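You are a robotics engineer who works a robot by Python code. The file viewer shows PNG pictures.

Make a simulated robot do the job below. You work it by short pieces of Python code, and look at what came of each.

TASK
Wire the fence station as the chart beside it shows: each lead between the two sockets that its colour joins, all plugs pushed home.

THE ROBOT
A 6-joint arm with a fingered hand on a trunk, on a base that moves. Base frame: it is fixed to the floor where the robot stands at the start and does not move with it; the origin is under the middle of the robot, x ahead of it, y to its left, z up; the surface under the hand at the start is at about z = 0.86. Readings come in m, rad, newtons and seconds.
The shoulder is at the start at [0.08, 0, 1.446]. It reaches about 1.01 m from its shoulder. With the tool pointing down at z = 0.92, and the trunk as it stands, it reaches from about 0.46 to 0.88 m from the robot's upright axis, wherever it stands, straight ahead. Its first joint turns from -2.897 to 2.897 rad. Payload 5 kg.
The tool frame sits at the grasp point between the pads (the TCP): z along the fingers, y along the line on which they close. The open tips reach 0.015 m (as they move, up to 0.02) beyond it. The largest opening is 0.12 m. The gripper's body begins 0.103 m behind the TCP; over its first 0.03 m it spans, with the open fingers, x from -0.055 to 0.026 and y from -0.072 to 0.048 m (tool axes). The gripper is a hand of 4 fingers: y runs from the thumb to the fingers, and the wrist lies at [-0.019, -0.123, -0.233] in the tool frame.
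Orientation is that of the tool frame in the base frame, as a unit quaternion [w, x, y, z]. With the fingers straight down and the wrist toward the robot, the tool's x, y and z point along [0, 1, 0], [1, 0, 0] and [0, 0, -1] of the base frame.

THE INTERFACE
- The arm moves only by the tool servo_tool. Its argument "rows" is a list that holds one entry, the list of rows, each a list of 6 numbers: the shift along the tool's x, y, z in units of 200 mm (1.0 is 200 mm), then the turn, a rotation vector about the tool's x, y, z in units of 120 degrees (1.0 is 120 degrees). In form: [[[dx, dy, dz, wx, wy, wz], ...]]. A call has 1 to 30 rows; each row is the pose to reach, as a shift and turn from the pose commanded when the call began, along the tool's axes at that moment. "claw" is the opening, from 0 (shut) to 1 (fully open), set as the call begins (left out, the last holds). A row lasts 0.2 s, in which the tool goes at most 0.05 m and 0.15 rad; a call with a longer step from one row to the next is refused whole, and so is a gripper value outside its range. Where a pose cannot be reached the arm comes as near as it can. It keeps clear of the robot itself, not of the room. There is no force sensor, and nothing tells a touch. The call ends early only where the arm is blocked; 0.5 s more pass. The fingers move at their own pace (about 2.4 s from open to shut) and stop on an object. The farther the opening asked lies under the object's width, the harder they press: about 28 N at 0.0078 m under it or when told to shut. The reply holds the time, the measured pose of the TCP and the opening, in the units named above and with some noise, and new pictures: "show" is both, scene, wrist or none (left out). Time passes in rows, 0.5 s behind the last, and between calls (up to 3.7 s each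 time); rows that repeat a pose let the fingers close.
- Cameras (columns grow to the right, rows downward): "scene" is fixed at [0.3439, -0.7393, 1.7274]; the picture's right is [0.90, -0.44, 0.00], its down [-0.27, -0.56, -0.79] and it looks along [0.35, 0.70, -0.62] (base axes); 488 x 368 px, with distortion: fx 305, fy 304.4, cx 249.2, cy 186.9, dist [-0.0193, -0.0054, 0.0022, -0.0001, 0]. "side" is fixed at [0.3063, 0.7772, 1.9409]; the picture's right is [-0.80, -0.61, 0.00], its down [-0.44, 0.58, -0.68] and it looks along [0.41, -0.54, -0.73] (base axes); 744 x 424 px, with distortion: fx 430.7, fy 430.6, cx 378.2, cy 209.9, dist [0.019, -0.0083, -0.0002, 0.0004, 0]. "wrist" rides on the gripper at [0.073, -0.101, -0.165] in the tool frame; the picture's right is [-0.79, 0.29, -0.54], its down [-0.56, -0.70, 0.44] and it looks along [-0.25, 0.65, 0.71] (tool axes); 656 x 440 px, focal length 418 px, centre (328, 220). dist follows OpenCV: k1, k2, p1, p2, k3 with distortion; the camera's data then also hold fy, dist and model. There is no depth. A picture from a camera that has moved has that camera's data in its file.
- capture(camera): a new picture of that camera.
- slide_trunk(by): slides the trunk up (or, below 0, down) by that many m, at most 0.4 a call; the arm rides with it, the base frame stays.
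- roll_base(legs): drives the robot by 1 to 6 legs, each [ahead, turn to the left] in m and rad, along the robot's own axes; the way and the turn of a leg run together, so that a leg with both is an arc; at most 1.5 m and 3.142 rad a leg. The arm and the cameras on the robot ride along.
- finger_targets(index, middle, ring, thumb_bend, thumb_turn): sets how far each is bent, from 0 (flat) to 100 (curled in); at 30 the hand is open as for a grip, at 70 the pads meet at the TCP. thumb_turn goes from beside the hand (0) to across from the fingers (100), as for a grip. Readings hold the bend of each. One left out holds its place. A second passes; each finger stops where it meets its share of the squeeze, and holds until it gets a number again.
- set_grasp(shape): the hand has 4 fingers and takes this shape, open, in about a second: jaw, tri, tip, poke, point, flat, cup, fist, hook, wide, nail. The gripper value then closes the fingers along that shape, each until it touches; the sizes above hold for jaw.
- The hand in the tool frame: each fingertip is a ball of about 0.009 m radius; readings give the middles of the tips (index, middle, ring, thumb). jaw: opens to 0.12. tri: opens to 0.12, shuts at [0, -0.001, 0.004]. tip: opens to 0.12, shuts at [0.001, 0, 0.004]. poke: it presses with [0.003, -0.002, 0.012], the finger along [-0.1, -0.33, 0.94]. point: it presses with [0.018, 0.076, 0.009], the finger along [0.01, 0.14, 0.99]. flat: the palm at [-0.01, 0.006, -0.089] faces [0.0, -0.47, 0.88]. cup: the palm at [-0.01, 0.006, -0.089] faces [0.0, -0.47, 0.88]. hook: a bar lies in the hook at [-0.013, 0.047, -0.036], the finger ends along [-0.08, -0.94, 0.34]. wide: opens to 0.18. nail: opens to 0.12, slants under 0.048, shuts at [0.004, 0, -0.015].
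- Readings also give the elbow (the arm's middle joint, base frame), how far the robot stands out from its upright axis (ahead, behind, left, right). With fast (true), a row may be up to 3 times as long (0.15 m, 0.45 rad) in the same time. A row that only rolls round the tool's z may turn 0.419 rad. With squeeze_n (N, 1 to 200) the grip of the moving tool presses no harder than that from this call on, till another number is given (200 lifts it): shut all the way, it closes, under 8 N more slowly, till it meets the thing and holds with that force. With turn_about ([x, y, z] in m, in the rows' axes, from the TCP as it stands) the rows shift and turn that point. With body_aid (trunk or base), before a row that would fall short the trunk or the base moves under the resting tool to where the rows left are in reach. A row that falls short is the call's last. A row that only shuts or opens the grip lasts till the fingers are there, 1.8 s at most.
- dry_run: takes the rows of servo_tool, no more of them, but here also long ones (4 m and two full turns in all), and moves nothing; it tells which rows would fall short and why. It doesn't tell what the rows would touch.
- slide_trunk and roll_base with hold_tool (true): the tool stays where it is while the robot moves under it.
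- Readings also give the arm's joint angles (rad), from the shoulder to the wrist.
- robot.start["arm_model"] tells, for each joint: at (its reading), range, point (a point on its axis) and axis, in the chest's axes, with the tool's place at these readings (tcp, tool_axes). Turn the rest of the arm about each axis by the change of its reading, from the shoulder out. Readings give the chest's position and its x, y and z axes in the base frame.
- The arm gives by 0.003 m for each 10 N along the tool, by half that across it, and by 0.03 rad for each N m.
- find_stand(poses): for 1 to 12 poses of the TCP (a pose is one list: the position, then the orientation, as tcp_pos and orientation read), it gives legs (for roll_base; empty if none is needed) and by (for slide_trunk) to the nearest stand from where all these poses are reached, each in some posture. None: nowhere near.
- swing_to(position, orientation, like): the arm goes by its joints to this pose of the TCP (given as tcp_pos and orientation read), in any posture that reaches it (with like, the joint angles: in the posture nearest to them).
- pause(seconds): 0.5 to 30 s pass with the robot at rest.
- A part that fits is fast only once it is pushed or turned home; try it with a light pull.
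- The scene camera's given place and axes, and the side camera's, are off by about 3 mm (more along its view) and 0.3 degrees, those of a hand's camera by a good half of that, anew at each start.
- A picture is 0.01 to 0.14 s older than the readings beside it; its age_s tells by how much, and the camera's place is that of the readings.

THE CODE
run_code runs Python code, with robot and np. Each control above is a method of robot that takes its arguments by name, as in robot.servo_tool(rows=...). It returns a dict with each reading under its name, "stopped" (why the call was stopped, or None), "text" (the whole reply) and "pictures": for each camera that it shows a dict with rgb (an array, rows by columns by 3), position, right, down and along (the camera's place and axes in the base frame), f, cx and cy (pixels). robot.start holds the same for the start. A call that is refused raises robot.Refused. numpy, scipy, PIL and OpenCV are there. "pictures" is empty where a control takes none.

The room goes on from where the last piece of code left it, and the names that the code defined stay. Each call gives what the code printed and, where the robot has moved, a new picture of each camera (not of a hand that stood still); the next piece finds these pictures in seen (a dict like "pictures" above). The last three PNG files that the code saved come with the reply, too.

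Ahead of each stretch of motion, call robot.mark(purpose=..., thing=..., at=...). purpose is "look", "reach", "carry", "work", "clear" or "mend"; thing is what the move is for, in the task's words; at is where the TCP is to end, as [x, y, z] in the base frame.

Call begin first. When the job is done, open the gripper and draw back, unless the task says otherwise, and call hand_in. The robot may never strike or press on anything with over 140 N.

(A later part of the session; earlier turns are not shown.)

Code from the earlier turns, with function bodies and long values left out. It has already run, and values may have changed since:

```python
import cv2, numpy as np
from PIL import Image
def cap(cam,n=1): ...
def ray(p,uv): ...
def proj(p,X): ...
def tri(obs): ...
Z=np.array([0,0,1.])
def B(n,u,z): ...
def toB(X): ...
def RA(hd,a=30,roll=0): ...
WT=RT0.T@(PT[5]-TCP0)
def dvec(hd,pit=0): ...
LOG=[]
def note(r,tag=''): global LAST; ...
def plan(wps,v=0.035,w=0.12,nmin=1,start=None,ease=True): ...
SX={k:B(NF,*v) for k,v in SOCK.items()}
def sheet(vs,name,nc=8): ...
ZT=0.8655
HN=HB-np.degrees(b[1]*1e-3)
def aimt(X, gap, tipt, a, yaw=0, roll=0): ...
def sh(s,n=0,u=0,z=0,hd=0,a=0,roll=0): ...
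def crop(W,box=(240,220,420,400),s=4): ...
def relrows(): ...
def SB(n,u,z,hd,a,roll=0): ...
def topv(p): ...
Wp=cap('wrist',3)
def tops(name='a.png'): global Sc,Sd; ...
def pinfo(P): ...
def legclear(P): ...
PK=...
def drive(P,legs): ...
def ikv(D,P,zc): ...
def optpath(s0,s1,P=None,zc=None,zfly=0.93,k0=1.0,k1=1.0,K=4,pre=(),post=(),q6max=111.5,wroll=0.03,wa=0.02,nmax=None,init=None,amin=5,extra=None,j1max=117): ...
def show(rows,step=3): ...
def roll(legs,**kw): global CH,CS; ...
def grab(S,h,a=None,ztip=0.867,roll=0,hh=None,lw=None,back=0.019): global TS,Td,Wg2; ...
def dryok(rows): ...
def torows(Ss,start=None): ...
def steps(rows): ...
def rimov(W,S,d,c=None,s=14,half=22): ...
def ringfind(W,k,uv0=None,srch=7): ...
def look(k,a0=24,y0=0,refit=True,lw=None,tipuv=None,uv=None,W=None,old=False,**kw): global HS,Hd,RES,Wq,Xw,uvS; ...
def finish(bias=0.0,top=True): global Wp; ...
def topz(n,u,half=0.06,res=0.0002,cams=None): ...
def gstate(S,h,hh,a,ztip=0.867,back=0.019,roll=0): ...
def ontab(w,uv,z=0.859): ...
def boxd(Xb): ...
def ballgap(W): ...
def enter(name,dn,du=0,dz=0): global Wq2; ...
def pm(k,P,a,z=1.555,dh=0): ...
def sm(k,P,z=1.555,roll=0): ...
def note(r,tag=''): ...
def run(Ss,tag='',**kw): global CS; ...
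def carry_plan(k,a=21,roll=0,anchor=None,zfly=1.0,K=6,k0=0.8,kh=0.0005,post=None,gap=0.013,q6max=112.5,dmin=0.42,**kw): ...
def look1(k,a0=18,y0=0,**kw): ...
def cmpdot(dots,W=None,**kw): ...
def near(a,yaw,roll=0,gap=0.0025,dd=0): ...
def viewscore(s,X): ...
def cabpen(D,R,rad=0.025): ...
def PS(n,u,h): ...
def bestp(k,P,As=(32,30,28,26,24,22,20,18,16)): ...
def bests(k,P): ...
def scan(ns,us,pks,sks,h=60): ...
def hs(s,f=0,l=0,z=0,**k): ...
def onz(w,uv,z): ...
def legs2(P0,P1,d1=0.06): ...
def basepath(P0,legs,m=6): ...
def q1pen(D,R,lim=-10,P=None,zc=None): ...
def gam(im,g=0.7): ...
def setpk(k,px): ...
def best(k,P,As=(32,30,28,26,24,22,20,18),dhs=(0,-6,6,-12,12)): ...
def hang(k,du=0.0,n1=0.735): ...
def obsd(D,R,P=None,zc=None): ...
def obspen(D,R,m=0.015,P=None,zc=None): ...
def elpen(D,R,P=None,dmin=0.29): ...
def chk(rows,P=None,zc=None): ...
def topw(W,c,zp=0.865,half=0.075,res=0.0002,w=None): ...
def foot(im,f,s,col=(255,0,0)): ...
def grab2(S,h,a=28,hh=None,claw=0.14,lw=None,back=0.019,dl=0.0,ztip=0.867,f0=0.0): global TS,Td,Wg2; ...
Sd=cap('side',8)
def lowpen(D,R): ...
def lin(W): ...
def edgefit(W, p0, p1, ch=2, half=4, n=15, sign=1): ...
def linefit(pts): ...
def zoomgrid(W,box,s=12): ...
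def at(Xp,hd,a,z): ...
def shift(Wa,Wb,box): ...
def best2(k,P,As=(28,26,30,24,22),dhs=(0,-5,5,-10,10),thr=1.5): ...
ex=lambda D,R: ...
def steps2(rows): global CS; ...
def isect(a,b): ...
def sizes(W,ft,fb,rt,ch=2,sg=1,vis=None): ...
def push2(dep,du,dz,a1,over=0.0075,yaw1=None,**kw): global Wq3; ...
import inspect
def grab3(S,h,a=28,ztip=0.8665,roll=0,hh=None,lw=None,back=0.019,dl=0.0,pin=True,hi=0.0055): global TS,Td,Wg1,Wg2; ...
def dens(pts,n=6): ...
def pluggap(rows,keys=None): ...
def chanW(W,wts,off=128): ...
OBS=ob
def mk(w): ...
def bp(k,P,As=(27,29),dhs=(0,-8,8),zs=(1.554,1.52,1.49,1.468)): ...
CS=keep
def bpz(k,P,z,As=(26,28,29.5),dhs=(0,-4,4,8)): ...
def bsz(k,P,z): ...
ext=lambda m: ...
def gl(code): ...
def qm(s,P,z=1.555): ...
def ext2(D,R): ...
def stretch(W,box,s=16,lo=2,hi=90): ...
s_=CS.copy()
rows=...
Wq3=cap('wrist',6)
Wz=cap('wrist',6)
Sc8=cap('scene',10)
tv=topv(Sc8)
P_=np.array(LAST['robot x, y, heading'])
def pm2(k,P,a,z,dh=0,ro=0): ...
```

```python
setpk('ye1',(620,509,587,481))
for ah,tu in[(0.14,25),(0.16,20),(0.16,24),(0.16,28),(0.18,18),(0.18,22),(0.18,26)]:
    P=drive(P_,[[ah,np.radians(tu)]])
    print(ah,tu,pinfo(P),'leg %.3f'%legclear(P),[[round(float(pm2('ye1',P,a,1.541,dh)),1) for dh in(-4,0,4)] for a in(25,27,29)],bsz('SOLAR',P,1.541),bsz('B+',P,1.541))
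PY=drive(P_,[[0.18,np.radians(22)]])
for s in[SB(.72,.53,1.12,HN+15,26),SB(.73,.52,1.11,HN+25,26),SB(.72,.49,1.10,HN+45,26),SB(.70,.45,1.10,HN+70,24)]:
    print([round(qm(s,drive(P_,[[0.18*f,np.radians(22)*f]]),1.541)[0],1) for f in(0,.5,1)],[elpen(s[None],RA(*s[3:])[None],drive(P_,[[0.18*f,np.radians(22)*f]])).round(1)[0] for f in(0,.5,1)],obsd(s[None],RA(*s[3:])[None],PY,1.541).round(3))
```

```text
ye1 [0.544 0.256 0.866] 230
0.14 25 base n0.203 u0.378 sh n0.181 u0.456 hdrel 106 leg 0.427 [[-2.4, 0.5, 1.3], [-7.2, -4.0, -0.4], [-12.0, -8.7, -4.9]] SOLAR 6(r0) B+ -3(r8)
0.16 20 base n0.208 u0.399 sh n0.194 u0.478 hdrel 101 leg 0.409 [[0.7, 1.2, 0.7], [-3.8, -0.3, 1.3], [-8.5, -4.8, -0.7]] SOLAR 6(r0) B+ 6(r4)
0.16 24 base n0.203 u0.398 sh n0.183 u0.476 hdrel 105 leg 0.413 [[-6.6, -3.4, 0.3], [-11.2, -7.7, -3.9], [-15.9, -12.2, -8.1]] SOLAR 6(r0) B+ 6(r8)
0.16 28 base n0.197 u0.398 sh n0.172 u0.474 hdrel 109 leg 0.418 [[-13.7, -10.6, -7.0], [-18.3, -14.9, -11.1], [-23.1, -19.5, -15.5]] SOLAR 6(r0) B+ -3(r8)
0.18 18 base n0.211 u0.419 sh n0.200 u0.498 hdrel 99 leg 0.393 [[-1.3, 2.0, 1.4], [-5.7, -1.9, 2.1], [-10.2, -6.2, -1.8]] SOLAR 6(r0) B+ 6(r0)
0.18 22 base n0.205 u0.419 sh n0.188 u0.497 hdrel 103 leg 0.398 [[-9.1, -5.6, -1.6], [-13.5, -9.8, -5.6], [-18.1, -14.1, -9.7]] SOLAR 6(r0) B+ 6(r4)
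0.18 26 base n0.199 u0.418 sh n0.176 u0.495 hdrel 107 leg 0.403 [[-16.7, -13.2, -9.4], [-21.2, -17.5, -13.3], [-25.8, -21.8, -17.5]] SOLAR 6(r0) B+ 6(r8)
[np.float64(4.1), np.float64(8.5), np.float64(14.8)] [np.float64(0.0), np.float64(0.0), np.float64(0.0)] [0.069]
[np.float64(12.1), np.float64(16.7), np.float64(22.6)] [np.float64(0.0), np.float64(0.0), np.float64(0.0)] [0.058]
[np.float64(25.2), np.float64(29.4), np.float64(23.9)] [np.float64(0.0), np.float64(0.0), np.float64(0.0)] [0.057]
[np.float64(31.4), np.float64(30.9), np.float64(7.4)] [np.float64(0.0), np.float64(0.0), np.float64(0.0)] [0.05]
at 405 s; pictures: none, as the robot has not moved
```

```python
def pm3(k,P,a,z,dh=0,ro=0):
    g=gstate(PK[k][0],PK[k][1],PK[k][1]+dh,a,roll=ro);q,d,_,_=ikv(np.array([g,sh(g,z=0.018,roll=6)]),P,z)
    return (115+q[:,2]).round(1).tolist(),round((0.749-d.max())*1000,1),q[:,0].max().round(),q[:,3].min().round()
for ah,tu in[(0.15,17),(0.17,15),(0.17,17),(0.18,14),(0.19,12)]:
    P=drive(P_,[[ah,np.radians(tu)]]);print(ah,tu,pinfo(P),'leg %.3f'%legclear(P),pm3('ye1',P,27,1.541),bsz('SOLAR',P,1.541),bsz('B+',P,1.541))
legs=[[0.17,float(np.radians(15.5))]];PY=drive(P_,legs)
sW=SB(.715,.49,1.105,HN+40,26)
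rr=relrows();rowsE=np.vstack([rr,plan([SB(.80,.555,1.133,HN,24),SB(.745,.54,1.13,HN+15,26),sW],start=rr[-1],v=0.04,w=0.13)]);show(rowsE,1);chk(rowsE);print(steps2(rowsE))
```

```text
0.15 17 base n0.212 u0.389 sh n0.202 u0.469 hdrel 98 leg 0.413 ([5.8, -1.1], np.float64(7.8), np.float64(117.0), np.float64(-150.0)) SOLAR 6(r0) B+ 6(r4)
0.17 15 base n0.216 u0.409 sh n0.208 u0.489 hdrel 96 leg 0.396 ([6.6, -0.6], np.float64(6.7), np.float64(117.0), np.float64(-152.0)) SOLAR 6(r0) B+ 6(r0)
0.17 17 base n0.213 u0.409 sh n0.202 u0.488 hdrel 98 leg 0.399 ([8.7, 0.1], np.float64(2.8), np.float64(119.0), np.float64(-151.0)) SOLAR 6(r0) B+ 6(r0)
0.18 14 base n0.218 u0.419 sh n0.211 u0.499 hdrel 95 leg 0.388 ([7.0, -0.3], np.float64(6.1), np.float64(117.0), np.float64(-153.0)) SOLAR 5(r0) B+ 6(r0)
0.19 12 base n0.221 u0.429 sh n0.218 u0.509 hdrel 93 leg 0.379 ([6.5, -0.3], np.float64(7.6), np.float64(116.0), np.float64(-154.0)) SOLAR 5(r0) B+ 6(r0)
    [0.867 0.557 1.117] [-1. 24.  0.]
    [0.862 0.557 1.119] [-1. 24.  0.]
    [0.851 0.557 1.126] [-1. 24.  0.]
    [0.83  0.556 1.128] [ 0. 24.  0.]
    [0.792 0.552 1.132] [ 4. 24.  0.]
    [0.763 0.544 1.13 ] [11. 25.  0.]
    [0.747 0.532 1.125] [18. 26.  0.]
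    [0.735 0.519 1.119] [25. 26.  0.]
    [0.725 0.506 1.113] [33. 26.  0.]
    [0.718 0.495 1.108] [38. 26.  0.]
    [0.715 0.49  1.105] [40. 26.  0.]
    [0.715 0.49  1.105] [40. 26.  0.]
rows 11 joint margin 1.8(row 4) hand 11 cam 91 wrist 174 | over table hand 283 cam 426 q [  42.    5.    0.   61.  -48. -113.   78.] [ 50.  44.   0. 121. -33. -93. 121.]
cord gap mm [5, 5, 10, 10, 28, 38, 49, 60, 68, 69, 66]
margins [9, 8, 6, 4, 2, 3, 7, 11, 16, 20, 22] steps [0.039 0.126]
[0.0387 0.1257]
at 405 s; pictures: none, as the robot has not moved
```

```python
import os,glob
fs=sorted(glob.glob('**/*',recursive=True),key=os.path.getmtime);print(len(fs),fs[-25:])
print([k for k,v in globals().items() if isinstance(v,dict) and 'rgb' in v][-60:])
print([(t,list(r['pictures'].keys())) for t,r in LOG[-22:]])
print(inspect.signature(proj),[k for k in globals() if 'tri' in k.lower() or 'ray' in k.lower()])
```

```text
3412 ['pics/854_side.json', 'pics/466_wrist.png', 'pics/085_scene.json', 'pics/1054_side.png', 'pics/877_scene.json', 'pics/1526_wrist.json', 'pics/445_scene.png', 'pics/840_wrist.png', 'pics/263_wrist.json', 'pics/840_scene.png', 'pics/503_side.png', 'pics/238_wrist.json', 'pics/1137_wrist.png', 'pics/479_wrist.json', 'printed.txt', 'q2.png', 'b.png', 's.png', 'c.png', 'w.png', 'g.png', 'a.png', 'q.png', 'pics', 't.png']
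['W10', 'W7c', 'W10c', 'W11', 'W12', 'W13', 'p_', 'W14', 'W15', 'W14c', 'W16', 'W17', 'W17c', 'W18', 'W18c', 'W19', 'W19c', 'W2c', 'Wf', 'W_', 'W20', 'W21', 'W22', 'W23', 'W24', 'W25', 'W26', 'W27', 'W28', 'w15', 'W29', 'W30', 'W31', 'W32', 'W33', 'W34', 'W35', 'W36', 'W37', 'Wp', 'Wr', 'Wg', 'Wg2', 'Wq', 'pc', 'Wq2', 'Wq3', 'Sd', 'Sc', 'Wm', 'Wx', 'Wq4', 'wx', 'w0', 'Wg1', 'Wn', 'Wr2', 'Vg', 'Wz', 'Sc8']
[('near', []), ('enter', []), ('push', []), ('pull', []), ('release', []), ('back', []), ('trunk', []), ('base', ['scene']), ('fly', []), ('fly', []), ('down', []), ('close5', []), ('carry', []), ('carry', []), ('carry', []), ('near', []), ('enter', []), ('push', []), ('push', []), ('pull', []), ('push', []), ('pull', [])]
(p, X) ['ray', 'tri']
at 405 s; pictures: none, as the robot has not moved
```

```python
fs=sorted(glob.glob('pics/*_side.png'),key=lambda f:int(os.path.basename(f).split('_')[0]))[-45:]
ims=[np.array(Image.open(f).convert('RGB')) for f in fs]
sc=[(np.abs(im[170:330,280:440].astype(int)-np.array([190,220,205])).sum(2)<60).sum() for im in ims]
print([(os.path.basename(f)[:4],int(s)) for f,s in zip(fs,sc)])
sel=[i for i,s in enumerate(sc) if s<min(sc)+60][-4:];print(sel)
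Sold=dict(Sd);Sold['rgb']=np.mean([ims[i] for i in sel],0).round().astype(np.uint8)
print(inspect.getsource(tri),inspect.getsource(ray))
Image.fromarray(zoomgrid(Sold,(290,160,420,310),7)).save('t.png');Image.fromarray(zoomgrid(Sc8,(205,115,295,215),10)).save('q.png')
```

```text
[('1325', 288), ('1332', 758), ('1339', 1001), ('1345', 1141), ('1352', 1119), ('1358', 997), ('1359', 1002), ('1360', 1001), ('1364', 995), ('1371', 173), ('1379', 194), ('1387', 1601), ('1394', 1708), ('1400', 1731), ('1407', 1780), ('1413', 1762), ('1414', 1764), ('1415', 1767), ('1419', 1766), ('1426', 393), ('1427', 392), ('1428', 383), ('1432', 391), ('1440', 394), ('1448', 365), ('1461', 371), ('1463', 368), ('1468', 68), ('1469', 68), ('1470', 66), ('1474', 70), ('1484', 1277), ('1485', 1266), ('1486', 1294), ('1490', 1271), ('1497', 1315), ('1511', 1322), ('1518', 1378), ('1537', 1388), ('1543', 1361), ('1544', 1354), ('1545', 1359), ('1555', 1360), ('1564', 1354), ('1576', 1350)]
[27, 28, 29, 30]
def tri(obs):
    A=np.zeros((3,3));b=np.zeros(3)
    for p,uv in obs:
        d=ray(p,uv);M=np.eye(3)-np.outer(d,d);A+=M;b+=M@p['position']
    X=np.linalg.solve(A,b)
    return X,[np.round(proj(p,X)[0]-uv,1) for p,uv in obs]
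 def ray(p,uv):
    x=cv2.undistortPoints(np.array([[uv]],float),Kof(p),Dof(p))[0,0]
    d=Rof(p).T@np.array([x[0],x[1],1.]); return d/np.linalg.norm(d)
at 405 s; pictures: t.png, q.png
```

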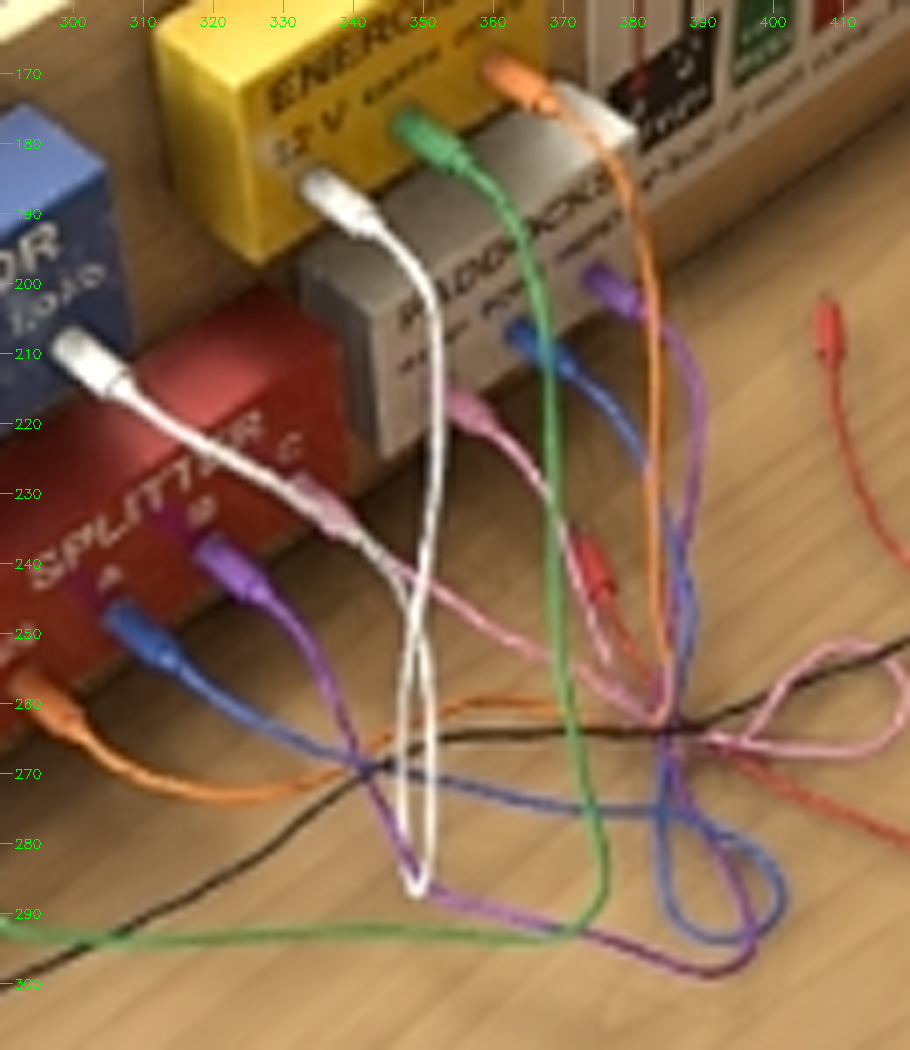

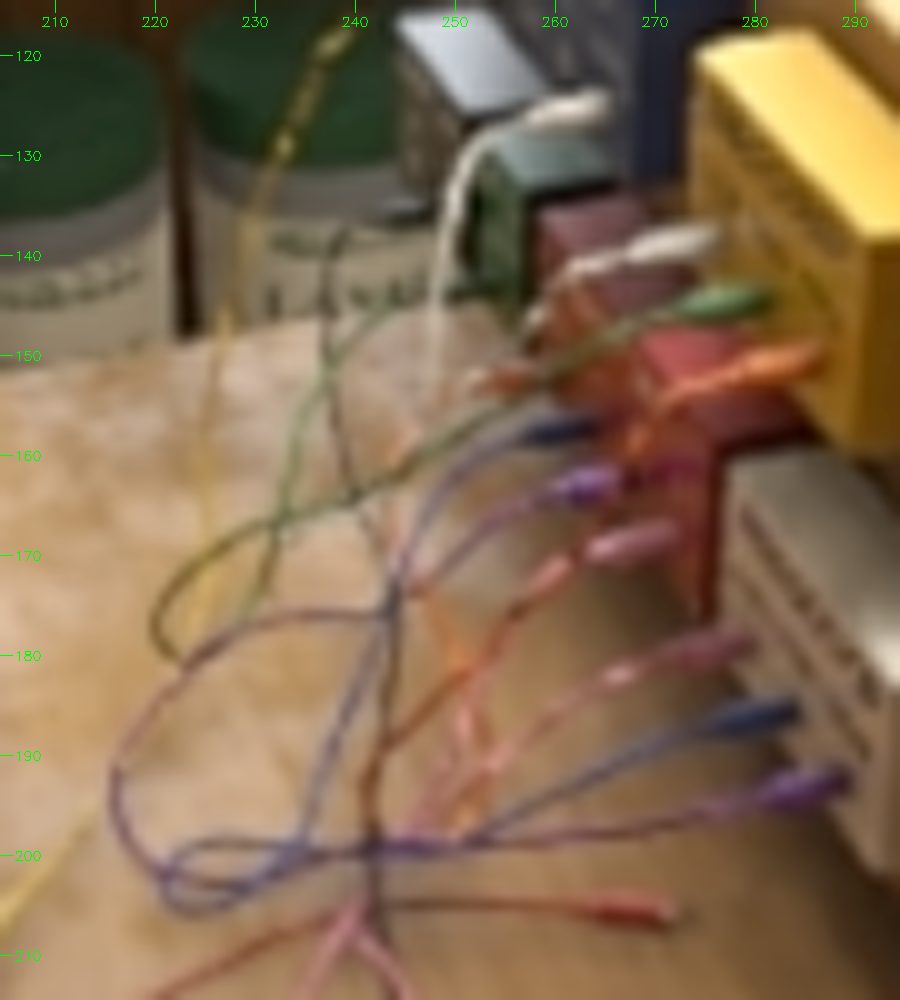

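```python
def curve3(side_pts,scene_pts,Ws=None,Wc=None):
    Ws=Sold if Ws is None else Ws;Wc=Sc8 if Wc is None else Wc
    C=dens(scene_pts,20);out=[]
    for uv in side_pts:
        d=ray(Ws,uv);o=np.array(Ws['position']);zs=np.linspace(0.86,1.14,281);X=o+d*((zs-o[2])/d[2])[:,None]
        e=np.linalg.norm(proj(Wc,X)[:,None]-C[None],axis=2).min(1);i=e.argmin();out.append(X[i]);print('  ',toB(X[i]).round(3),round(e[i],1),end='')
    print();return out
print('green');cg=curve3([(357,184),(362,190),(366,198),(368,210),(368.5,225),(369,245),(371,265),(374,278),(376,286),(373,292)],[(272,145.5),(264,149),(259,152),(251,157),(244,162),(238,164.5),(232,167),(226,169.5),(222,173),(220,177),(222,180)])
print('12V');cw=curve3([(344,193),(350,200),(352,210),(351.5,228),(349.5,245)],[(267,140),(262,141),(259,145),(256,149),(252,152),(248,156),(244,160),(238,164)])
print('LOAD');cl=curve3([(308,215),(320,223),(335,233),(345,241),(350,252),(351,270)],[(257,126),(252,129),(249.5,135),(248,145),(247.5,155),(246,165)])
print('orange');co=curve3([(369,175),(376,181),(381,192),(383,205),(383,225),(383,245),(385,258)],[(275,152),(270,156),(268,160),(265,166),(258,178),(253,192),(250,198)])
print('purple');cp=curve3([(343,271),(349,286),(360,290),(375,294),(390,298),(397,294),(393,282),(387,272)],[(243,176),(232,176),(224,180),(218,187),(216,193),(219,200),(225,203),(234,200),(243,199)])
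g=gstate(*PK['ye1'],PK['ye1'][1],27);print(toB(g[:3]+RA(*g[3:])@WT).round(3))
```

```text
green
   [0.846 0.242 1.13 ] 0.2   [0.825 0.244 1.123] 0.1   [0.804 0.249 1.111] 0.1   [0.783 0.262 1.089] 0.2   [0.761 0.282 1.061] 0.1   [0.732 0.311 1.026] 0.1   [0.697 0.338 0.995] 0.2   [0.673 0.351 0.972] 0.1   [0.661 0.355 0.95 ] 0.1   [0.66  0.368 0.936] 0.5
12V
   [0.845 0.29  1.13 ] 0.3   [0.82  0.292 1.123] 0.2   [0.808 0.298 1.098] 0.1   [0.787 0.322 1.06 ] 0.1   [0.772 0.346 1.022] 0.1
LOAD
   [0.848 0.41  1.134] 0.7   [0.816 0.4   1.12 ] 0.1   [0.794 0.373 1.077] 0.2   [0.784 0.35  1.033] 0.1   [0.773 0.345 0.989] 0.5   [0.746 0.368 0.953] 9.4
orange
   [0.845 0.196 1.134] 2.0   [0.823 0.192 1.123] 0.0   [0.804 0.19  1.092] 0.2   [0.79  0.196 1.054] 0.1   [0.774 0.212 0.993] 0.2   [0.76  0.226 0.924] 0.1   [0.741 0.237 0.888] 4.0
purple
   [0.778 0.372 0.92 ] 2.4   [0.733 0.39  0.911] 0.2   [0.7   0.379 0.915] 0.2   [0.664 0.357 0.91 ] 0.2   [0.633 0.329 0.892] 0.1   [0.633 0.299 0.879] 0.0   [0.673 0.273 0.869] 0.2   [0.706 0.264 0.878] 0.1
[0.726 0.283 1.051]
at 405 s; pictures: none, as the robot has not moved
```

```python
OBS['gr2']=[B(.87,.24,1.129)]+cg+[B(.68,.40,.92),B(.72,.44,.92)]
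OBS['wh2']=[B(.87,.287,1.129)]+cw+[B(.75,.375,.97),B(.735,.39,.915)]
OBS['wh']=[B(.87,.409,1.129)]+cl[:5]
OBS['or']=[B(.87,.191,1.129)]+co[:6]
OBS['pu']=cp[:6]
OBS['ye']=[B(.86,.553,1.129),B(.83,.553,1.129),B(.79,.553,1.11),B(.76,.555,1.07),B(.735,.555,1.02),B(.715,.54,.96),B(.70,.51,.91)]
OBS0={k:list(v) for k,v in OBS.items()}
def tryst(legs,a=24.5,dh=-18,z=1.541,pr=False):
    P=drive(P_,legs);g=gstate(*PK['ye1'],PK['ye1'][1]+dh,a)
    q,d,_,_=ikv(np.array([g,sh(g,z=0.016)]),P,z);print(legs,pinfo(P),'leg %.3f'%legclear(P),'q0 %.0f q6m'%q[0,0],(115+q[:,2]).round(1),'reach %.1f'%((.749-d[0])*1e3),'gap',obsd(g[None],RA(*g[3:])[None],P,z).round(3),bsz('SOLAR',P,z),bsz('B+',P,z))
    return P,g
for ah,tu in[(.12,15),(.15,10),(.15,13),(.17,8),(.17,11),(.19,6),(-.2,-10),(-.22,-14),(-.26,-10)]:
    tryst([[ah,round(np.radians(tu),3)]])
```

```text
[[0.12, np.float64(0.262)]] base n0.214 u0.359 sh n0.206 u0.439 hdrel 96 leg 0.433 q0 118 q6m [ 3.6 -1.1] reach 14.5 gap [0.006] SOLAR 6(r0) B+ 6(r8)
[[0.15, np.float64(0.175)]] base n0.222 u0.389 sh n0.221 u0.469 hdrel 91 leg 0.406 q0 117 q6m [ 3.2 -1.4] reach 15.0 gap [0.006] SOLAR 4(r0) B+ 6(r0)
[[0.15, np.float64(0.227)]] base n0.218 u0.389 sh n0.213 u0.469 hdrel 94 leg 0.409 q0 119 q6m [5.2 0. ] reach 9.6 gap [0.006] SOLAR 5(r0) B+ 6(r0)
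[[0.17, np.float64(0.14)]] base n0.226 u0.409 sh n0.228 u0.489 hdrel 89 leg 0.389 q0 117 q6m [ 3.8 -1. ] reach 13.1 gap [0.006] SOLAR 4(r0) B+ 6(r0)
[[0.17, np.float64(0.192)]] base n0.222 u0.409 sh n0.220 u0.489 hdrel 92 leg 0.392 q0 120 q6m [6.1 0.6] reach 7.3 gap [0.006] SOLAR 4(r0) B+ 6(r0)
[[0.19, np.float64(0.105)]] base n0.231 u0.428 sh n0.236 u0.508 hdrel 87 leg 0.372 q0 117 q6m [ 4.5 -0.5] reach 11.2 gap [0.006] SOLAR 3(r0) B+ 6(r0)
[[-0.2, np.float64(-0.175)]] base n0.160 u0.046 sh n0.187 u0.122 hdrel 71 leg 0.481 q0 59 q6m [10.1  6.4] reach 24.2 gap [0.006] SOLAR -137(r8) B+ -187(r8)
[[-0.22, np.float64(-0.244)]] base n0.148 u0.029 sh n0.180 u0.103 hdrel 67 leg 0.479 q0 54 q6m [12.9  8.9] reach 16.1 gap [0.006] SOLAR -156(r8) B+ -205(r8)
[[-0.26, np.float64(-0.175)]] base n0.145 u-0.012 sh n0.172 u0.064 hdrel 71 leg 0.455 q0 54 q6m [19.6 14. ] reach 2.8 gap [0.006] SOLAR -189(r8) B+ -237(r8)
at 405 s; pictures: none, as the robot has not moved
```

```python
OBS={k:list(dens(v,3)) for k,v in OBS0.items()}
zc=1.541
P1,g=tryst([[0.15,0.21]])
tgtS=aimt(SX['SOLAR'],0.012,np.array([.0315,-.003,.002]),22,0,0);viaS=sh(tgtS,n=-0.045,z=0.012,a=3)
s0=sh(g,z=0.012)
res_=optpath(s0,viaS,P=P1,zc=zc,zfly=0.95,K=6,extra=lambda D,R:np.r_[obspen(D,R,0.015,P1,zc),elpen(D,R,P1)],j1max=124,q6max=113,amin=10)
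keep=CS.copy();CS=s0;rows=plan(list(res_)+[tgtS],v=0.046,w=0.14);show(rows,2);o=chk(rows,P1,zc);CS=keep
print([toB(s[:3]+RA(*s[3:])@WT).round(2).tolist() for s in rows[::2]])
```

```text
[[0.15, 0.21]] base n0.219 u0.389 sh n0.215 u0.469 hdrel 93 leg 0.408 q0 119 q6m [ 4.5 -0.5] reach 11.4 gap [0.006] SOLAR 5(r0) B+ 6(r0)
    [0.553 0.27  0.866] [209.  24.   2.]
    [0.553 0.269 0.873] [195.  22.   9.]
    [0.554 0.271 0.883] [180.  20.  16.]
    [0.557 0.275 0.898] [165.  18.  22.]
    [0.564 0.287 0.923] [149.  16.  25.]
    [0.581 0.316 0.966] [134.  15.  20.]
    [0.606 0.357 1.005] [120.  16.  13.]
    [0.64  0.411 1.034] [106.  19.   7.]
    [0.673 0.466 1.054] [92. 21.  2.]
    [0.7   0.514 1.067] [76. 23.  0.]
    [0.722 0.552 1.078] [61. 25. -0.]
    [0.742 0.585 1.09 ] [45. 25. -0.]
    [0.762 0.616 1.104] [29. 25. -0.]
    [0.783 0.646 1.119] [13. 25. -0.]
    [0.83  0.669 1.123] [ 1. 23. -0.]
    [0.845 0.67  1.119] [ 0. 22.  0.]
rows 30 joint margin -0.6(row 1) hand 32 cam 116 wrist 180 | over table hand 44 cam 190 q [  59.   -1.    0.   45.  -47. -116. -136.] [124.  39.   0. 123.  33. -78. 114.]
cord gap mm [16, 29, 28, 27, 28, 31, 31, 26, 24, 23, 25, 36, 48, 56, 70, 71, 72, 72, 52, 34, 22, 17, 17, 26, 34, 44, 57, 67, 67, 64]
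margins [0, -1, 0, 0, 1, 2, 3, 3, 3, 2, 2, 3, 4, 6, 9, 12, 17, 23, 29, 36, 36, 33, 29, 24, 19, 14, 9, 6, 5, 7] steps [0.036 0.142]
[[0.71, 0.22, 1.07], [0.68, 0.21, 1.1], [0.65, 0.21, 1.12], [0.64, 0.22, 1.14], [0.63, 0.23, 1.17], [0.61, 0.23, 1.21], [0.59, 0.25, 1.25], [0.57, 0.3, 1.26], [0.56, 0.36, 1.27], [0.55, 0.44, 1.27], [0.56, 0.51, 1.28], [0.57, 0.59, 1.29], [0.6, 0.67, 1.31], [0.64, 0.74, 1.32], [0.72, 0.79, 1.33]]
at 405 s; pictures: none, as the robot has not moved
```

```python
legs=[[0.155,0.24]];PY,g=tryst(legs)
sW=SB(.705,.505,1.105,HN+50,25)
rr=relrows();rowsE=np.vstack([rr,plan([SB(.80,.556,1.133,HN+1,25),SB(.74,.545,1.13,HN+20,26),sW],start=rr[-1],v=0.04,w=0.135)]);o=chk(rowsE);print(steps2(rowsE))
print([round(qm(sW,drive(P_,[[0.155*f,0.24*f]]),1.541)[0],1) for f in(0,.5,1)],[elpen(sW[None],RA(*sW[3:])[None],drive(P_,[[0.155*f,0.24*f]])).round(1)[0] for f in(0,.5,1)])
assert o[:,0].min()>1.5 and dryok(rowsE)
robot.mark(purpose='clear',thing='yellow lead',at=sW[:3].tolist())
r=run(rowsE[:3],'release',claw=0.17,squeeze_n=200)
Wr=cap('wrist',2)
r=run(rowsE[3:],'back')
robot.mark(purpose='reach',thing='yellow lead',at=g[:3].tolist())
r=roll(legs,hold_tool=True)
tops();Image.fromarray(crop(Wr,(230,240,380,350),6)).save('q.png')
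```

```text
[[0.155, 0.24]] base n0.217 u0.394 sh n0.211 u0.474 hdrel 94 leg 0.406 q0 120 q6m [6.4 0.9] reach 6.8 gap [0.006] SOLAR 5(r0) B+ 6(r0)
rows 12 joint margin 2.9(row 4) hand 11 cam 91 wrist 174 | over table hand 284 cam 426 q [  41.    3.    0.   61.  -48. -112.   69.] [ 51.  44.   0. 123. -27. -90. 121.]
cord gap mm [5, 5, 8, 9, 25, 36, 45, 54, 62, 69, 74, 77]
margins [9, 8, 6, 4, 3, 5, 8, 11, 16, 20, 23, 25] steps [0.038 0.129]
[0.0382 0.1291]
[np.float64(24.5), np.float64(27.6), np.float64(30.3)] [np.float64(0.0), np.float64(0.0), np.float64(0.0)]
release t 406.0 stop None tcpB [0.8507 0.5537 1.128 ] open 0.0218 q [  46.   41.    0.   67.  -45. -109.  119.] chest [0.2077 0.2404 1.5413]
   errB mm [-0.6 -2.9  2.3] deg [ 0.21 -0.1   0.19] tips [[3.8, 19.8, -15.0], [1.8, -21.3, -16.8]]
back t 408.2 stop None tcpB [0.7041 0.5025 1.1066] open 0.0215 q [ 52.   3.   0. 124. -26. -90.  69.] chest [0.208  0.2401 1.5413]
   errB mm [-0.9 -2.5  1.6] deg [ 0.49 -0.02  0.02] tips [[3.8, 19.8, -15.0], [3.1, -22.0, -17.5]]
base t 412.1 stop None tcpB [0.7036 0.5029 1.1065] open 0.0215 q [ 91.  -1.   0. 128. -10. -85.  49.] chest [0.216  0.3936 1.5411]
None 
base n0.216 u0.394 sh n0.210 u0.473 hdrel 95 wanted base n0.215 u0.395 sh n0.209 u0.474 hdrel 94 leg 0.407
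sync-exp [-1.4 -2.1  1.5] [ 0.11  0.18 -0.01]
at 412 s; pictures: scene, wrist, side, a.png, q.png
```

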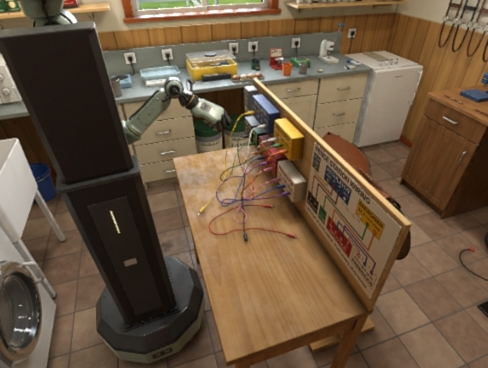

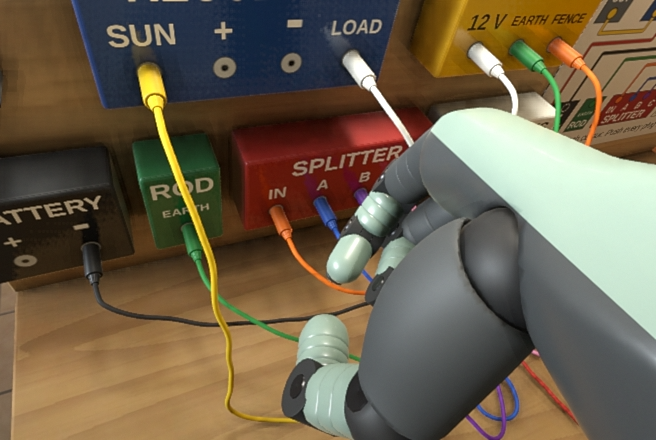

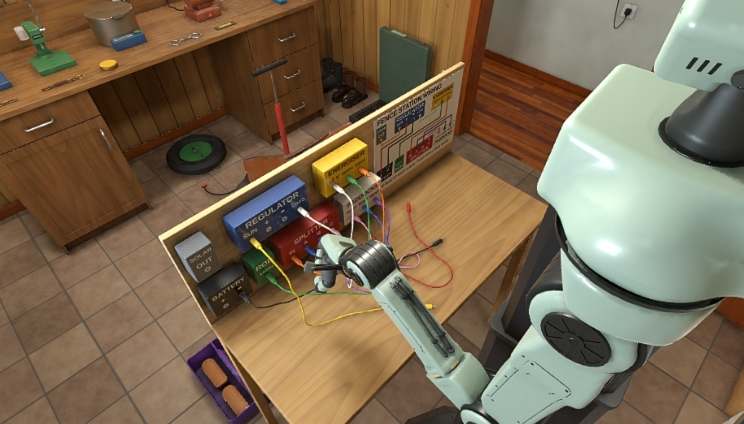

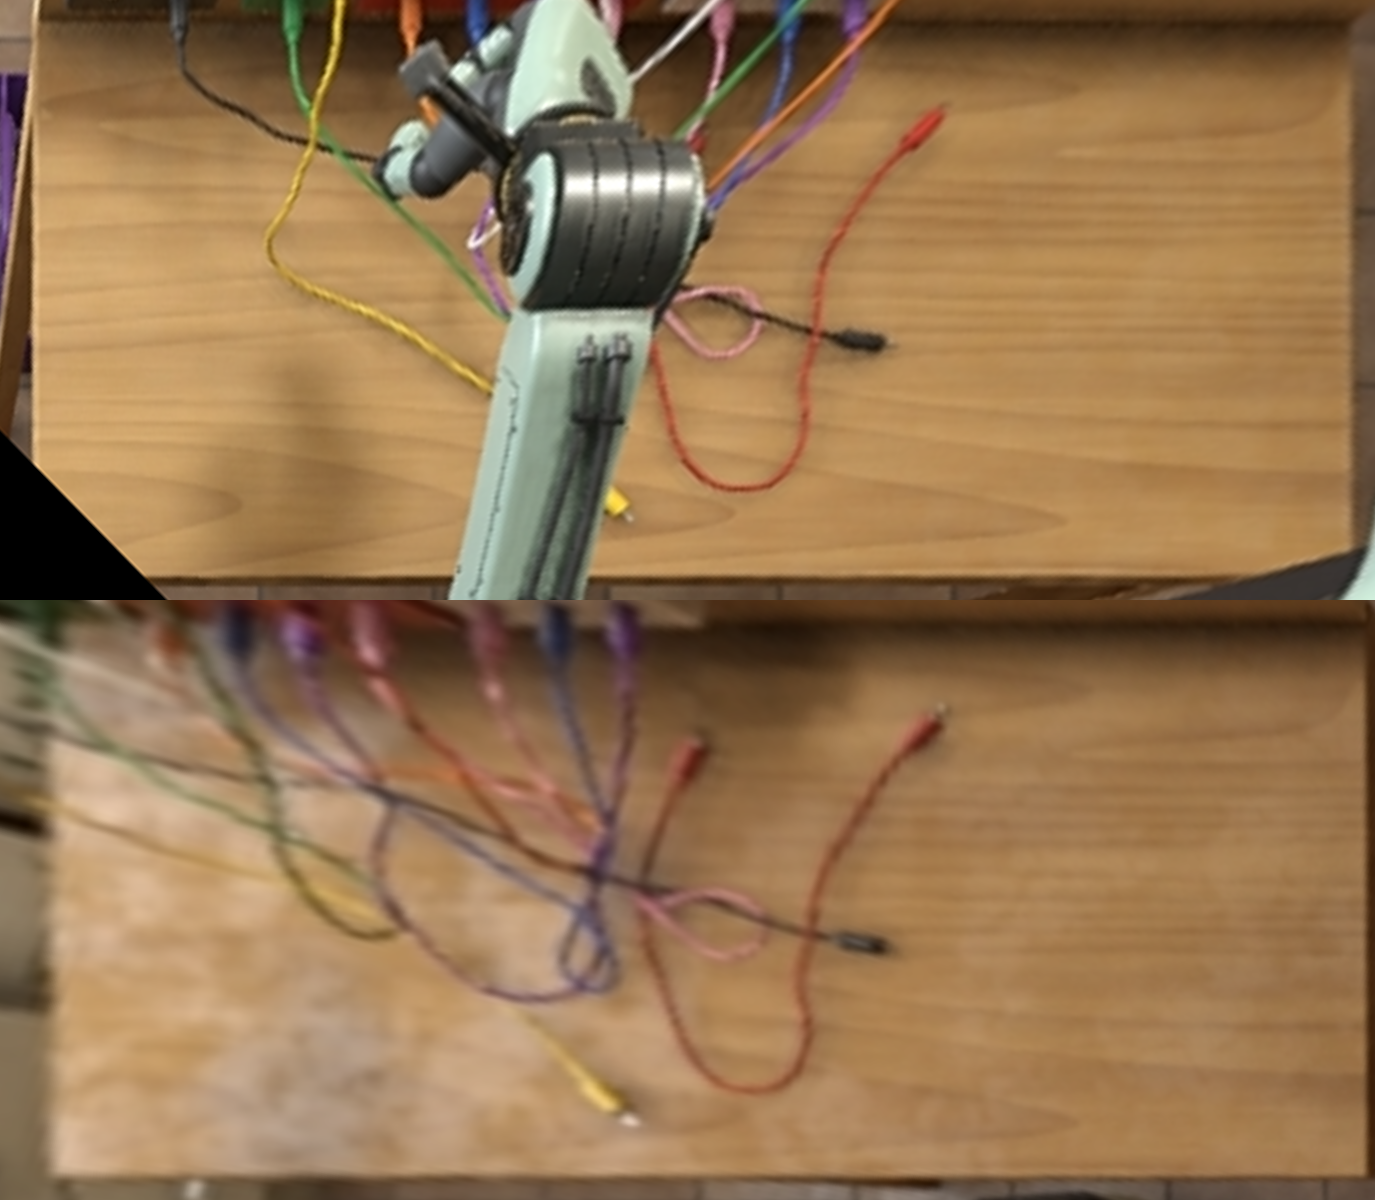

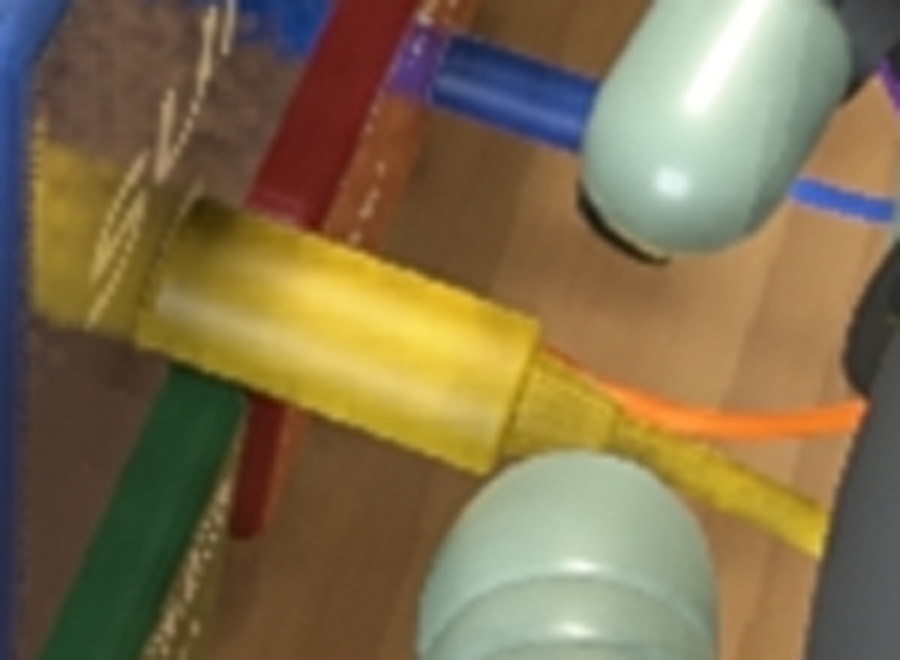

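```python
P_=np.array(LAST['robot x, y, heading']);zc=1.5412
PK['ye1']=(B(.5425,.2555,ZT),HN+229)
for a in(24,25,26):
    for dh in(-16,-20):
        g=gstate(*PK['ye1'],PK['ye1'][1]+dh,a);q,d,_,_=ikv(np.array([g,sh(g,z=0.016),sh(g,z=0.016,hd=-4,roll=2)]),P_,zc);print(a,dh,q[0,0].round(),(115+q[:,2]).round(1),((.749-d[0])*1e3).round(1),obsd(g[None],RA(*g[3:])[None],P_,zc).round(3))
g=gstate(*PK['ye1'],PK['ye1'][1]-18,25);pre=sh(g,z=0.017,hd=-3,roll=1.5)
res_=optpath(CS,pre,P=P_,zc=zc,zfly=0.94,K=6,extra=lambda D,R:np.r_[obspen(D,R,0.025,P_,zc),elpen(D,R,P_)],j1max=123.5,q6max=112.5,amin=10)
rowsF=plan(res_,v=0.044,w=0.135);show(rowsF,1);o=chk(rowsF);print(steps2(rowsF))
print(robot.dry_run(rows=[torows(rowsF)])['text'][:300])
```

```text
24 -16 120.0 [5.6 0.4 0.3] 8.8 [0.006]
24 -20 122.0 [6.4 1.  0.8] 7.4 [0.013]
25 -16 120.0 [6.5 0.9 0.7] 6.2 [0.003]
25 -20 121.0 [7.5 1.5 1.2] 4.7 [0.01]
26 -16 120.0 [7.7 1.4 1.1] 3.6 [-0.]
26 -20 121.0 [8.9 2.1 1.7] 2.0 [0.007]
    [0.696 0.497 1.1  ] [55. 25.  0.]
    [0.682 0.487 1.089] [62. 24.  0.]
    [0.667 0.476 1.078] [70. 23.  0.]
    [0.653 0.465 1.067] [77. 23.  1.]
    [0.64  0.453 1.056] [85. 21.  1.]
    [0.627 0.441 1.044] [92. 20.  3.]
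    [0.614 0.427 1.031] [99. 18.  5.]
    [0.602 0.411 1.019] [106.  15.   7.]
    [0.592 0.391 1.006] [112.  13.  11.]
    [0.581 0.368 0.993] [117.  11.  15.]
    [0.575 0.342 0.98 ] [123.  11.  20.]
    [0.576 0.314 0.967] [129.  12.  25.]
    [0.585 0.285 0.954] [134.  15.  31.]
    [0.596 0.257 0.946] [140.  21.  36.]
    [0.604 0.245 0.949] [145.  30.  37.]
    [0.603 0.245 0.951] [151.  37.  34.]
    [0.599 0.247 0.944] [158.  38.  30.]
    [0.593 0.25  0.936] [165.  37.  27.]
    [0.588 0.253 0.927] [171.  36.  23.]
    [0.582 0.255 0.918] [177.  35.  20.]
    [0.576 0.258 0.909] [183.  33.  16.]
    [0.57  0.261 0.9  ] [189.  31.  13.]
    [0.564 0.264 0.89 ] [196.  29.   9.]
    [0.558 0.267 0.88 ] [202.  27.   5.]
    [0.554 0.269 0.872] [206.  26.   3.]
    [0.551 0.27  0.869] [208.  25.   2.]
    [0.551 0.27  0.869] [208.  25.   2.]
rows 26 joint margin 0.0(row 22) hand 109 cam 238 wrist 147 | over table hand 46 cam 193 q [  94.   -5.    0.   40.   -5. -115. -136.] [125.  37.   0. 129.  30. -82.  43.]
cord gap mm [85, 94, 102, 106, 106, 97, 87, 77, 67, 56, 41, 26, 28, 24, 30, 31, 24, 21, 19, 18, 19, 20, 19, 17, 15, 14]
margins [32, 27, 22, 17, 13, 9, 7, 6, 4, 4, 3, 3, 2, 3, 2, 2, 2, 2, 1, 1, 0, 0, 0, 0, 0, 1] steps [0.033 0.149]
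[0.0332 0.1489]
would fall short: row 11, 12, 13, 14, 15, 16, 17, 18, 19, 20, 21, 22, 23, 24, 25, 26 (row 11: the arm would meet the robot's body; short by 0.015 m and 0.07 rad; another posture of the arm reaches the last pose; with body_aid the robot looks for a place from which the rows are in reach)
fingertips a
at 412 s; pictures: scene, wrist, side
```

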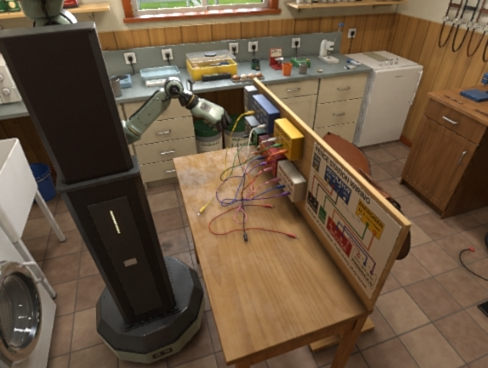

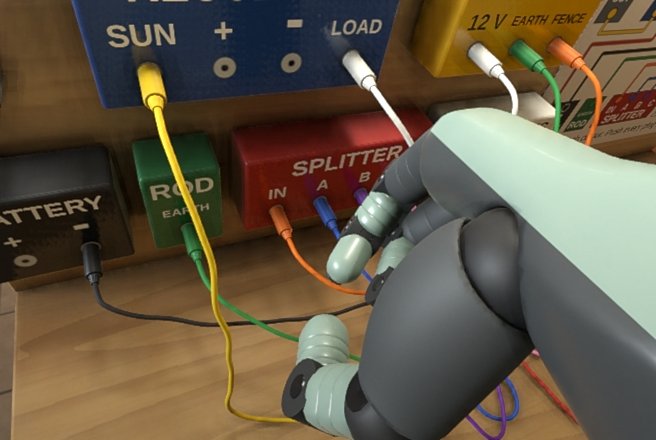

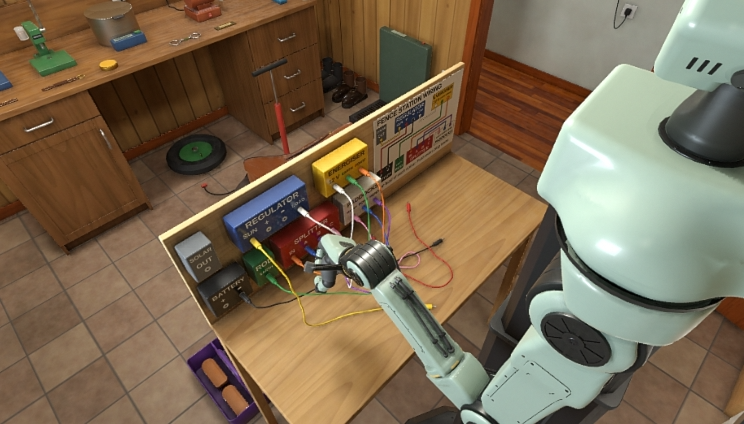

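```python
print(o[7:14,6:].round())
shd=np.r_[P_[:2]+0.08*np.array([np.cos(P_[2]),np.sin(P_[2])]),0]
def probe(rad,zw):
    # swing the wrist round the shoulder, hand pose riding with it
    rows=[]
    for q0 in np.arange(100,140.1,2):
        az=np.degrees(P_[2])-q0;R=RA(az+60,24,0);w_=shd+rad*dvec(az)+Z*zw;rows.append(np.r_[w_-R@WT,az+60,24,0])
    rows=np.array(rows);t=robot.dry_run(rows=[torows(rows)])['text'];q=qm(rows[5],P_,zc)[1]
    import re;m=re.search(r'row (\d+)',t);print(rad,zw,'q',None if q is None else q.round(),'fails at q0',None if m is None else 100+2*(int(m.group(1))-1),t[t.find('('):][:60])
for rad,zw in[(.36,1.25),(.40,1.25),(.44,1.22),(.48,1.18),(.51,1.13),(.55,1.08)]: probe(rad,zw)
```

```text
[[ 121.    0.    0.  116.   30. -100.  -26.]
 [ 123.    2.    0.  113.   28. -104.  -34.]
 [ 123.    4.    0.  110.   25. -107.  -42.]
 [ 124.    7.    0.  105.   21. -110.  -49.]
 [ 124.   11.    0.   97.   16. -112.  -56.]
 [ 123.   17.    0.   87.   11. -113.  -61.]
 [ 123.   24.    0.   72.    7. -112.  -64.]]
0.36 1.25 q [110.  -0.   0. 116.  -1. -73.  38.] fails at q0 128 (row 15: the arm would meet the robot's body; short by 0.007
0.4 1.25 q [110.   5.   0. 110.  -1. -72.  38.] fails at q0 126 (row 14: the arm would meet the robot's body; short by 0.02 
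0.44 1.22 q [110.  10.   0.  99.  -1. -66.  38.] fails at q0 124 (row 13: the arm would meet the robot's body; short by 0.005
0.48 1.18 q [110.  14.   0.  86.  -1. -57.  38.] fails at q0 122 (row 12: the arm would meet the robot's body; short by 0.005
0.51 1.13 q [110.  19.   0.  71.  -2. -47.  39.] fails at q0 122 (row 12: the arm would meet the robot's body; short by 0.004
0.55 1.08 q [110.  29.   0.  46.  -2. -32.  39.] fails at q0 126 (row 14: the arm would meet the robot's body; short by 0.004
at 412 s; pictures: scene, wrist, side
```

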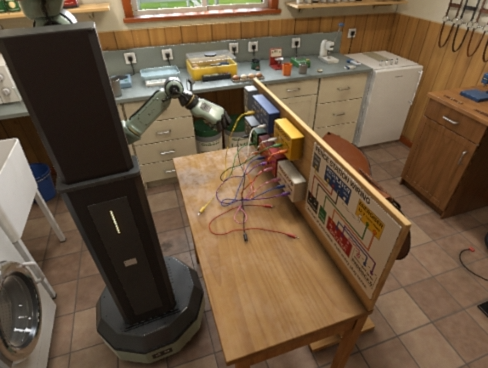

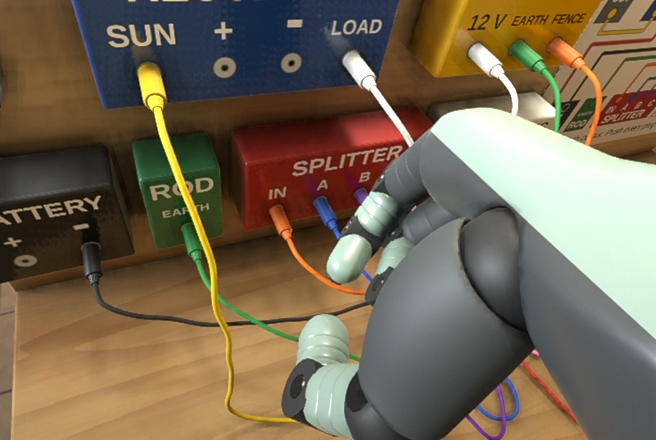

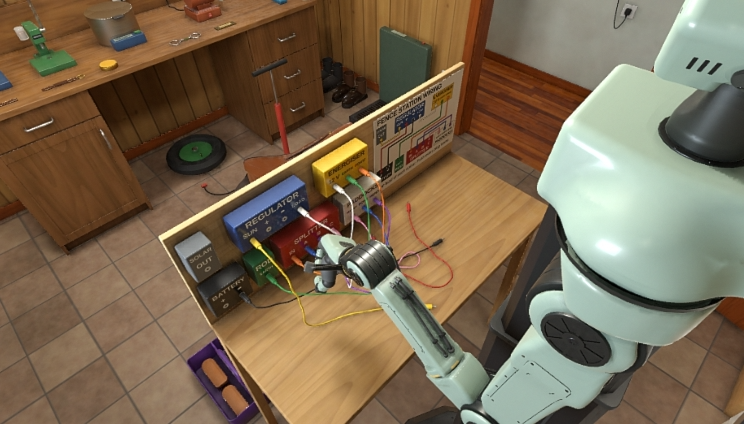

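```python
def j1pen(D,P,z):
    q,d,_,_=ikv(D,P,z);return np.maximum(q[:,0]-(119.3+np.maximum(d-0.66,0)*55),0)*1.5
g=gstate(*PK['ye1'],PK['ye1'][1]-18,25.5);pre=sh(g,z=0.016,hd=-3,roll=1.5)
for m_ in(0.018,0.01):
    res_=optpath(CS,pre,P=P_,zc=zc,zfly=0.92,K=6,extra=lambda D,R:np.r_[obspen(D,R,m_,P_,zc),elpen(D,R,P_),j1pen(D,P_,zc),np.maximum(D[:,5]-24,0)*0.3],j1max=130,q6max=113,amin=10)
    rowsF=plan(res_,v=0.044,w=0.13);show(rowsF,2);o=chk(rowsF);print(steps2(rowsF),o[:,6].round())
    print(robot.dry_run(rows=[torows(rowsF)])['text'][:200])
```

```text
[0.699 0.497 1.103] [55. 25.  0.]
    [0.681 0.476 1.088] [69. 24.  0.]
    [0.662 0.458 1.072] [83. 23.  1.]
    [0.642 0.444 1.054] [97. 20.  3.]
    [0.624 0.433 1.032] [111.  17.   5.]
    [0.61  0.416 1.009] [124.  14.   8.]
    [0.6   0.393 0.985] [137.  11.  12.]
    [0.591 0.36  0.961] [150.  10.  17.]
    [0.583 0.318 0.937] [163.  11.  23.]
    [0.57  0.28  0.907] [178.  18.  26.]
    [0.555 0.271 0.883] [190.  31.  22.]
    [0.551 0.27  0.872] [200.  31.  12.]
    [0.551 0.27  0.868] [207.  27.   3.]
    [0.551 0.27  0.868] [208.  26.   2.]
rows 26 joint margin 1.1(row 24) hand 139 cam 280 wrist 177 | over table hand 26 cam 192 q [  94.   -3.    0.   39.   -5. -114. -135.] [121.  32.   0. 129.  34. -83.  44.]
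cord gap mm [85, 92, 93, 94, 95, 93, 91, 92, 86, 78, 70, 60, 50, 39, 28, 22, 23, 19, 24, 21, 15, 7, 6, 8, 11, 13]
margins [31, 28, 22, 18, 14, 11, 10, 8, 8, 8, 8, 7, 6, 4, 3, 2, 2, 2, 2, 2, 2, 2, 1, 1, 1, 1] steps [0.026 0.155]
[0.0261 0.1547] [ 94.  99. 105. 109. 113. 116. 117. 119. 119. 119. 119. 119. 119. 119. 119. 119. 119. 119. 119. 119. 119. 119. 120. 120. 121. 121.]
every row is in reach
fingertips at the last pose, as now bent (base frame): [[0.578, 0.217, 0.883], [0.615, 0.205, 0.914], [0.639, 0.211, 0.913], [0.593, 0.179, 0.885]]
    [0.699 0.495 1.101] [55. 25.  0.]
    [0.682 0.468 1.082] [69. 25.  1.]
    [0.666 0.445 1.063] [84. 24.  2.]
    [0.652 0.428 1.042] [97. 21.  5.]
    [0.635 0.409 1.019] [110.  17.  10.]
    [0.616 0.388 0.993] [122.  13.  15.]
    [0.596 0.366 0.964] [135.  10.  20.]
    [0.591 0.339 0.938] [150.  13.  24.]
    [0.609 0.307 0.921] [166.  21.  24.]
    [0.617 0.263 0.931] [177.  30.  16.]
    [0.596 0.248 0.926] [188.  31.   7.]
    [0.568 0.26  0.891] [201.  28.   3.]
    [0.551 0.27  0.868] [208.  26.   2.]
    [0.551 0.27  0.868] [208.  26.   2.]
rows 25 joint margin 1.0(row 23) hand 133 cam 250 wrist 135 | over table hand 45 cam 192 q [  94.   -3.    0.   30.   -4. -114. -135.] [124.  42.   0. 129.  31. -82.  43.]
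cord gap mm [86, 90, 87, 84, 83, 76, 72, 68, 58, 48, 40, 31, 23, 16, 9, 8, 5, 7, 13, 11, 6, 4, 7, 13, 13]
margins [32, 26, 20, 15, 12, 10, 8, 8, 8, 8, 8, 7, 6, 5, 4, 3, 3, 2, 2, 2, 2, 2, 1, 1, 1] steps [0.025 0.149]
[0.025  0.1493] [ 94. 101. 107. 112. 115. 117. 119. 119. 119. 119. 119. 119. 118. 118. 118. 118. 118. 120. 122. 124. 124. 123. 122. 122. 121.]
every row is in reach
fingertips at the last pose, as now bent (base frame): [[0.578, 0.217, 0.883], [0.615, 0.205, 0.914], [0.639, 0.211, 0.913], [0.593, 0.179, 0.885]]
at 412 s; pictures: scene, wrist, side
```

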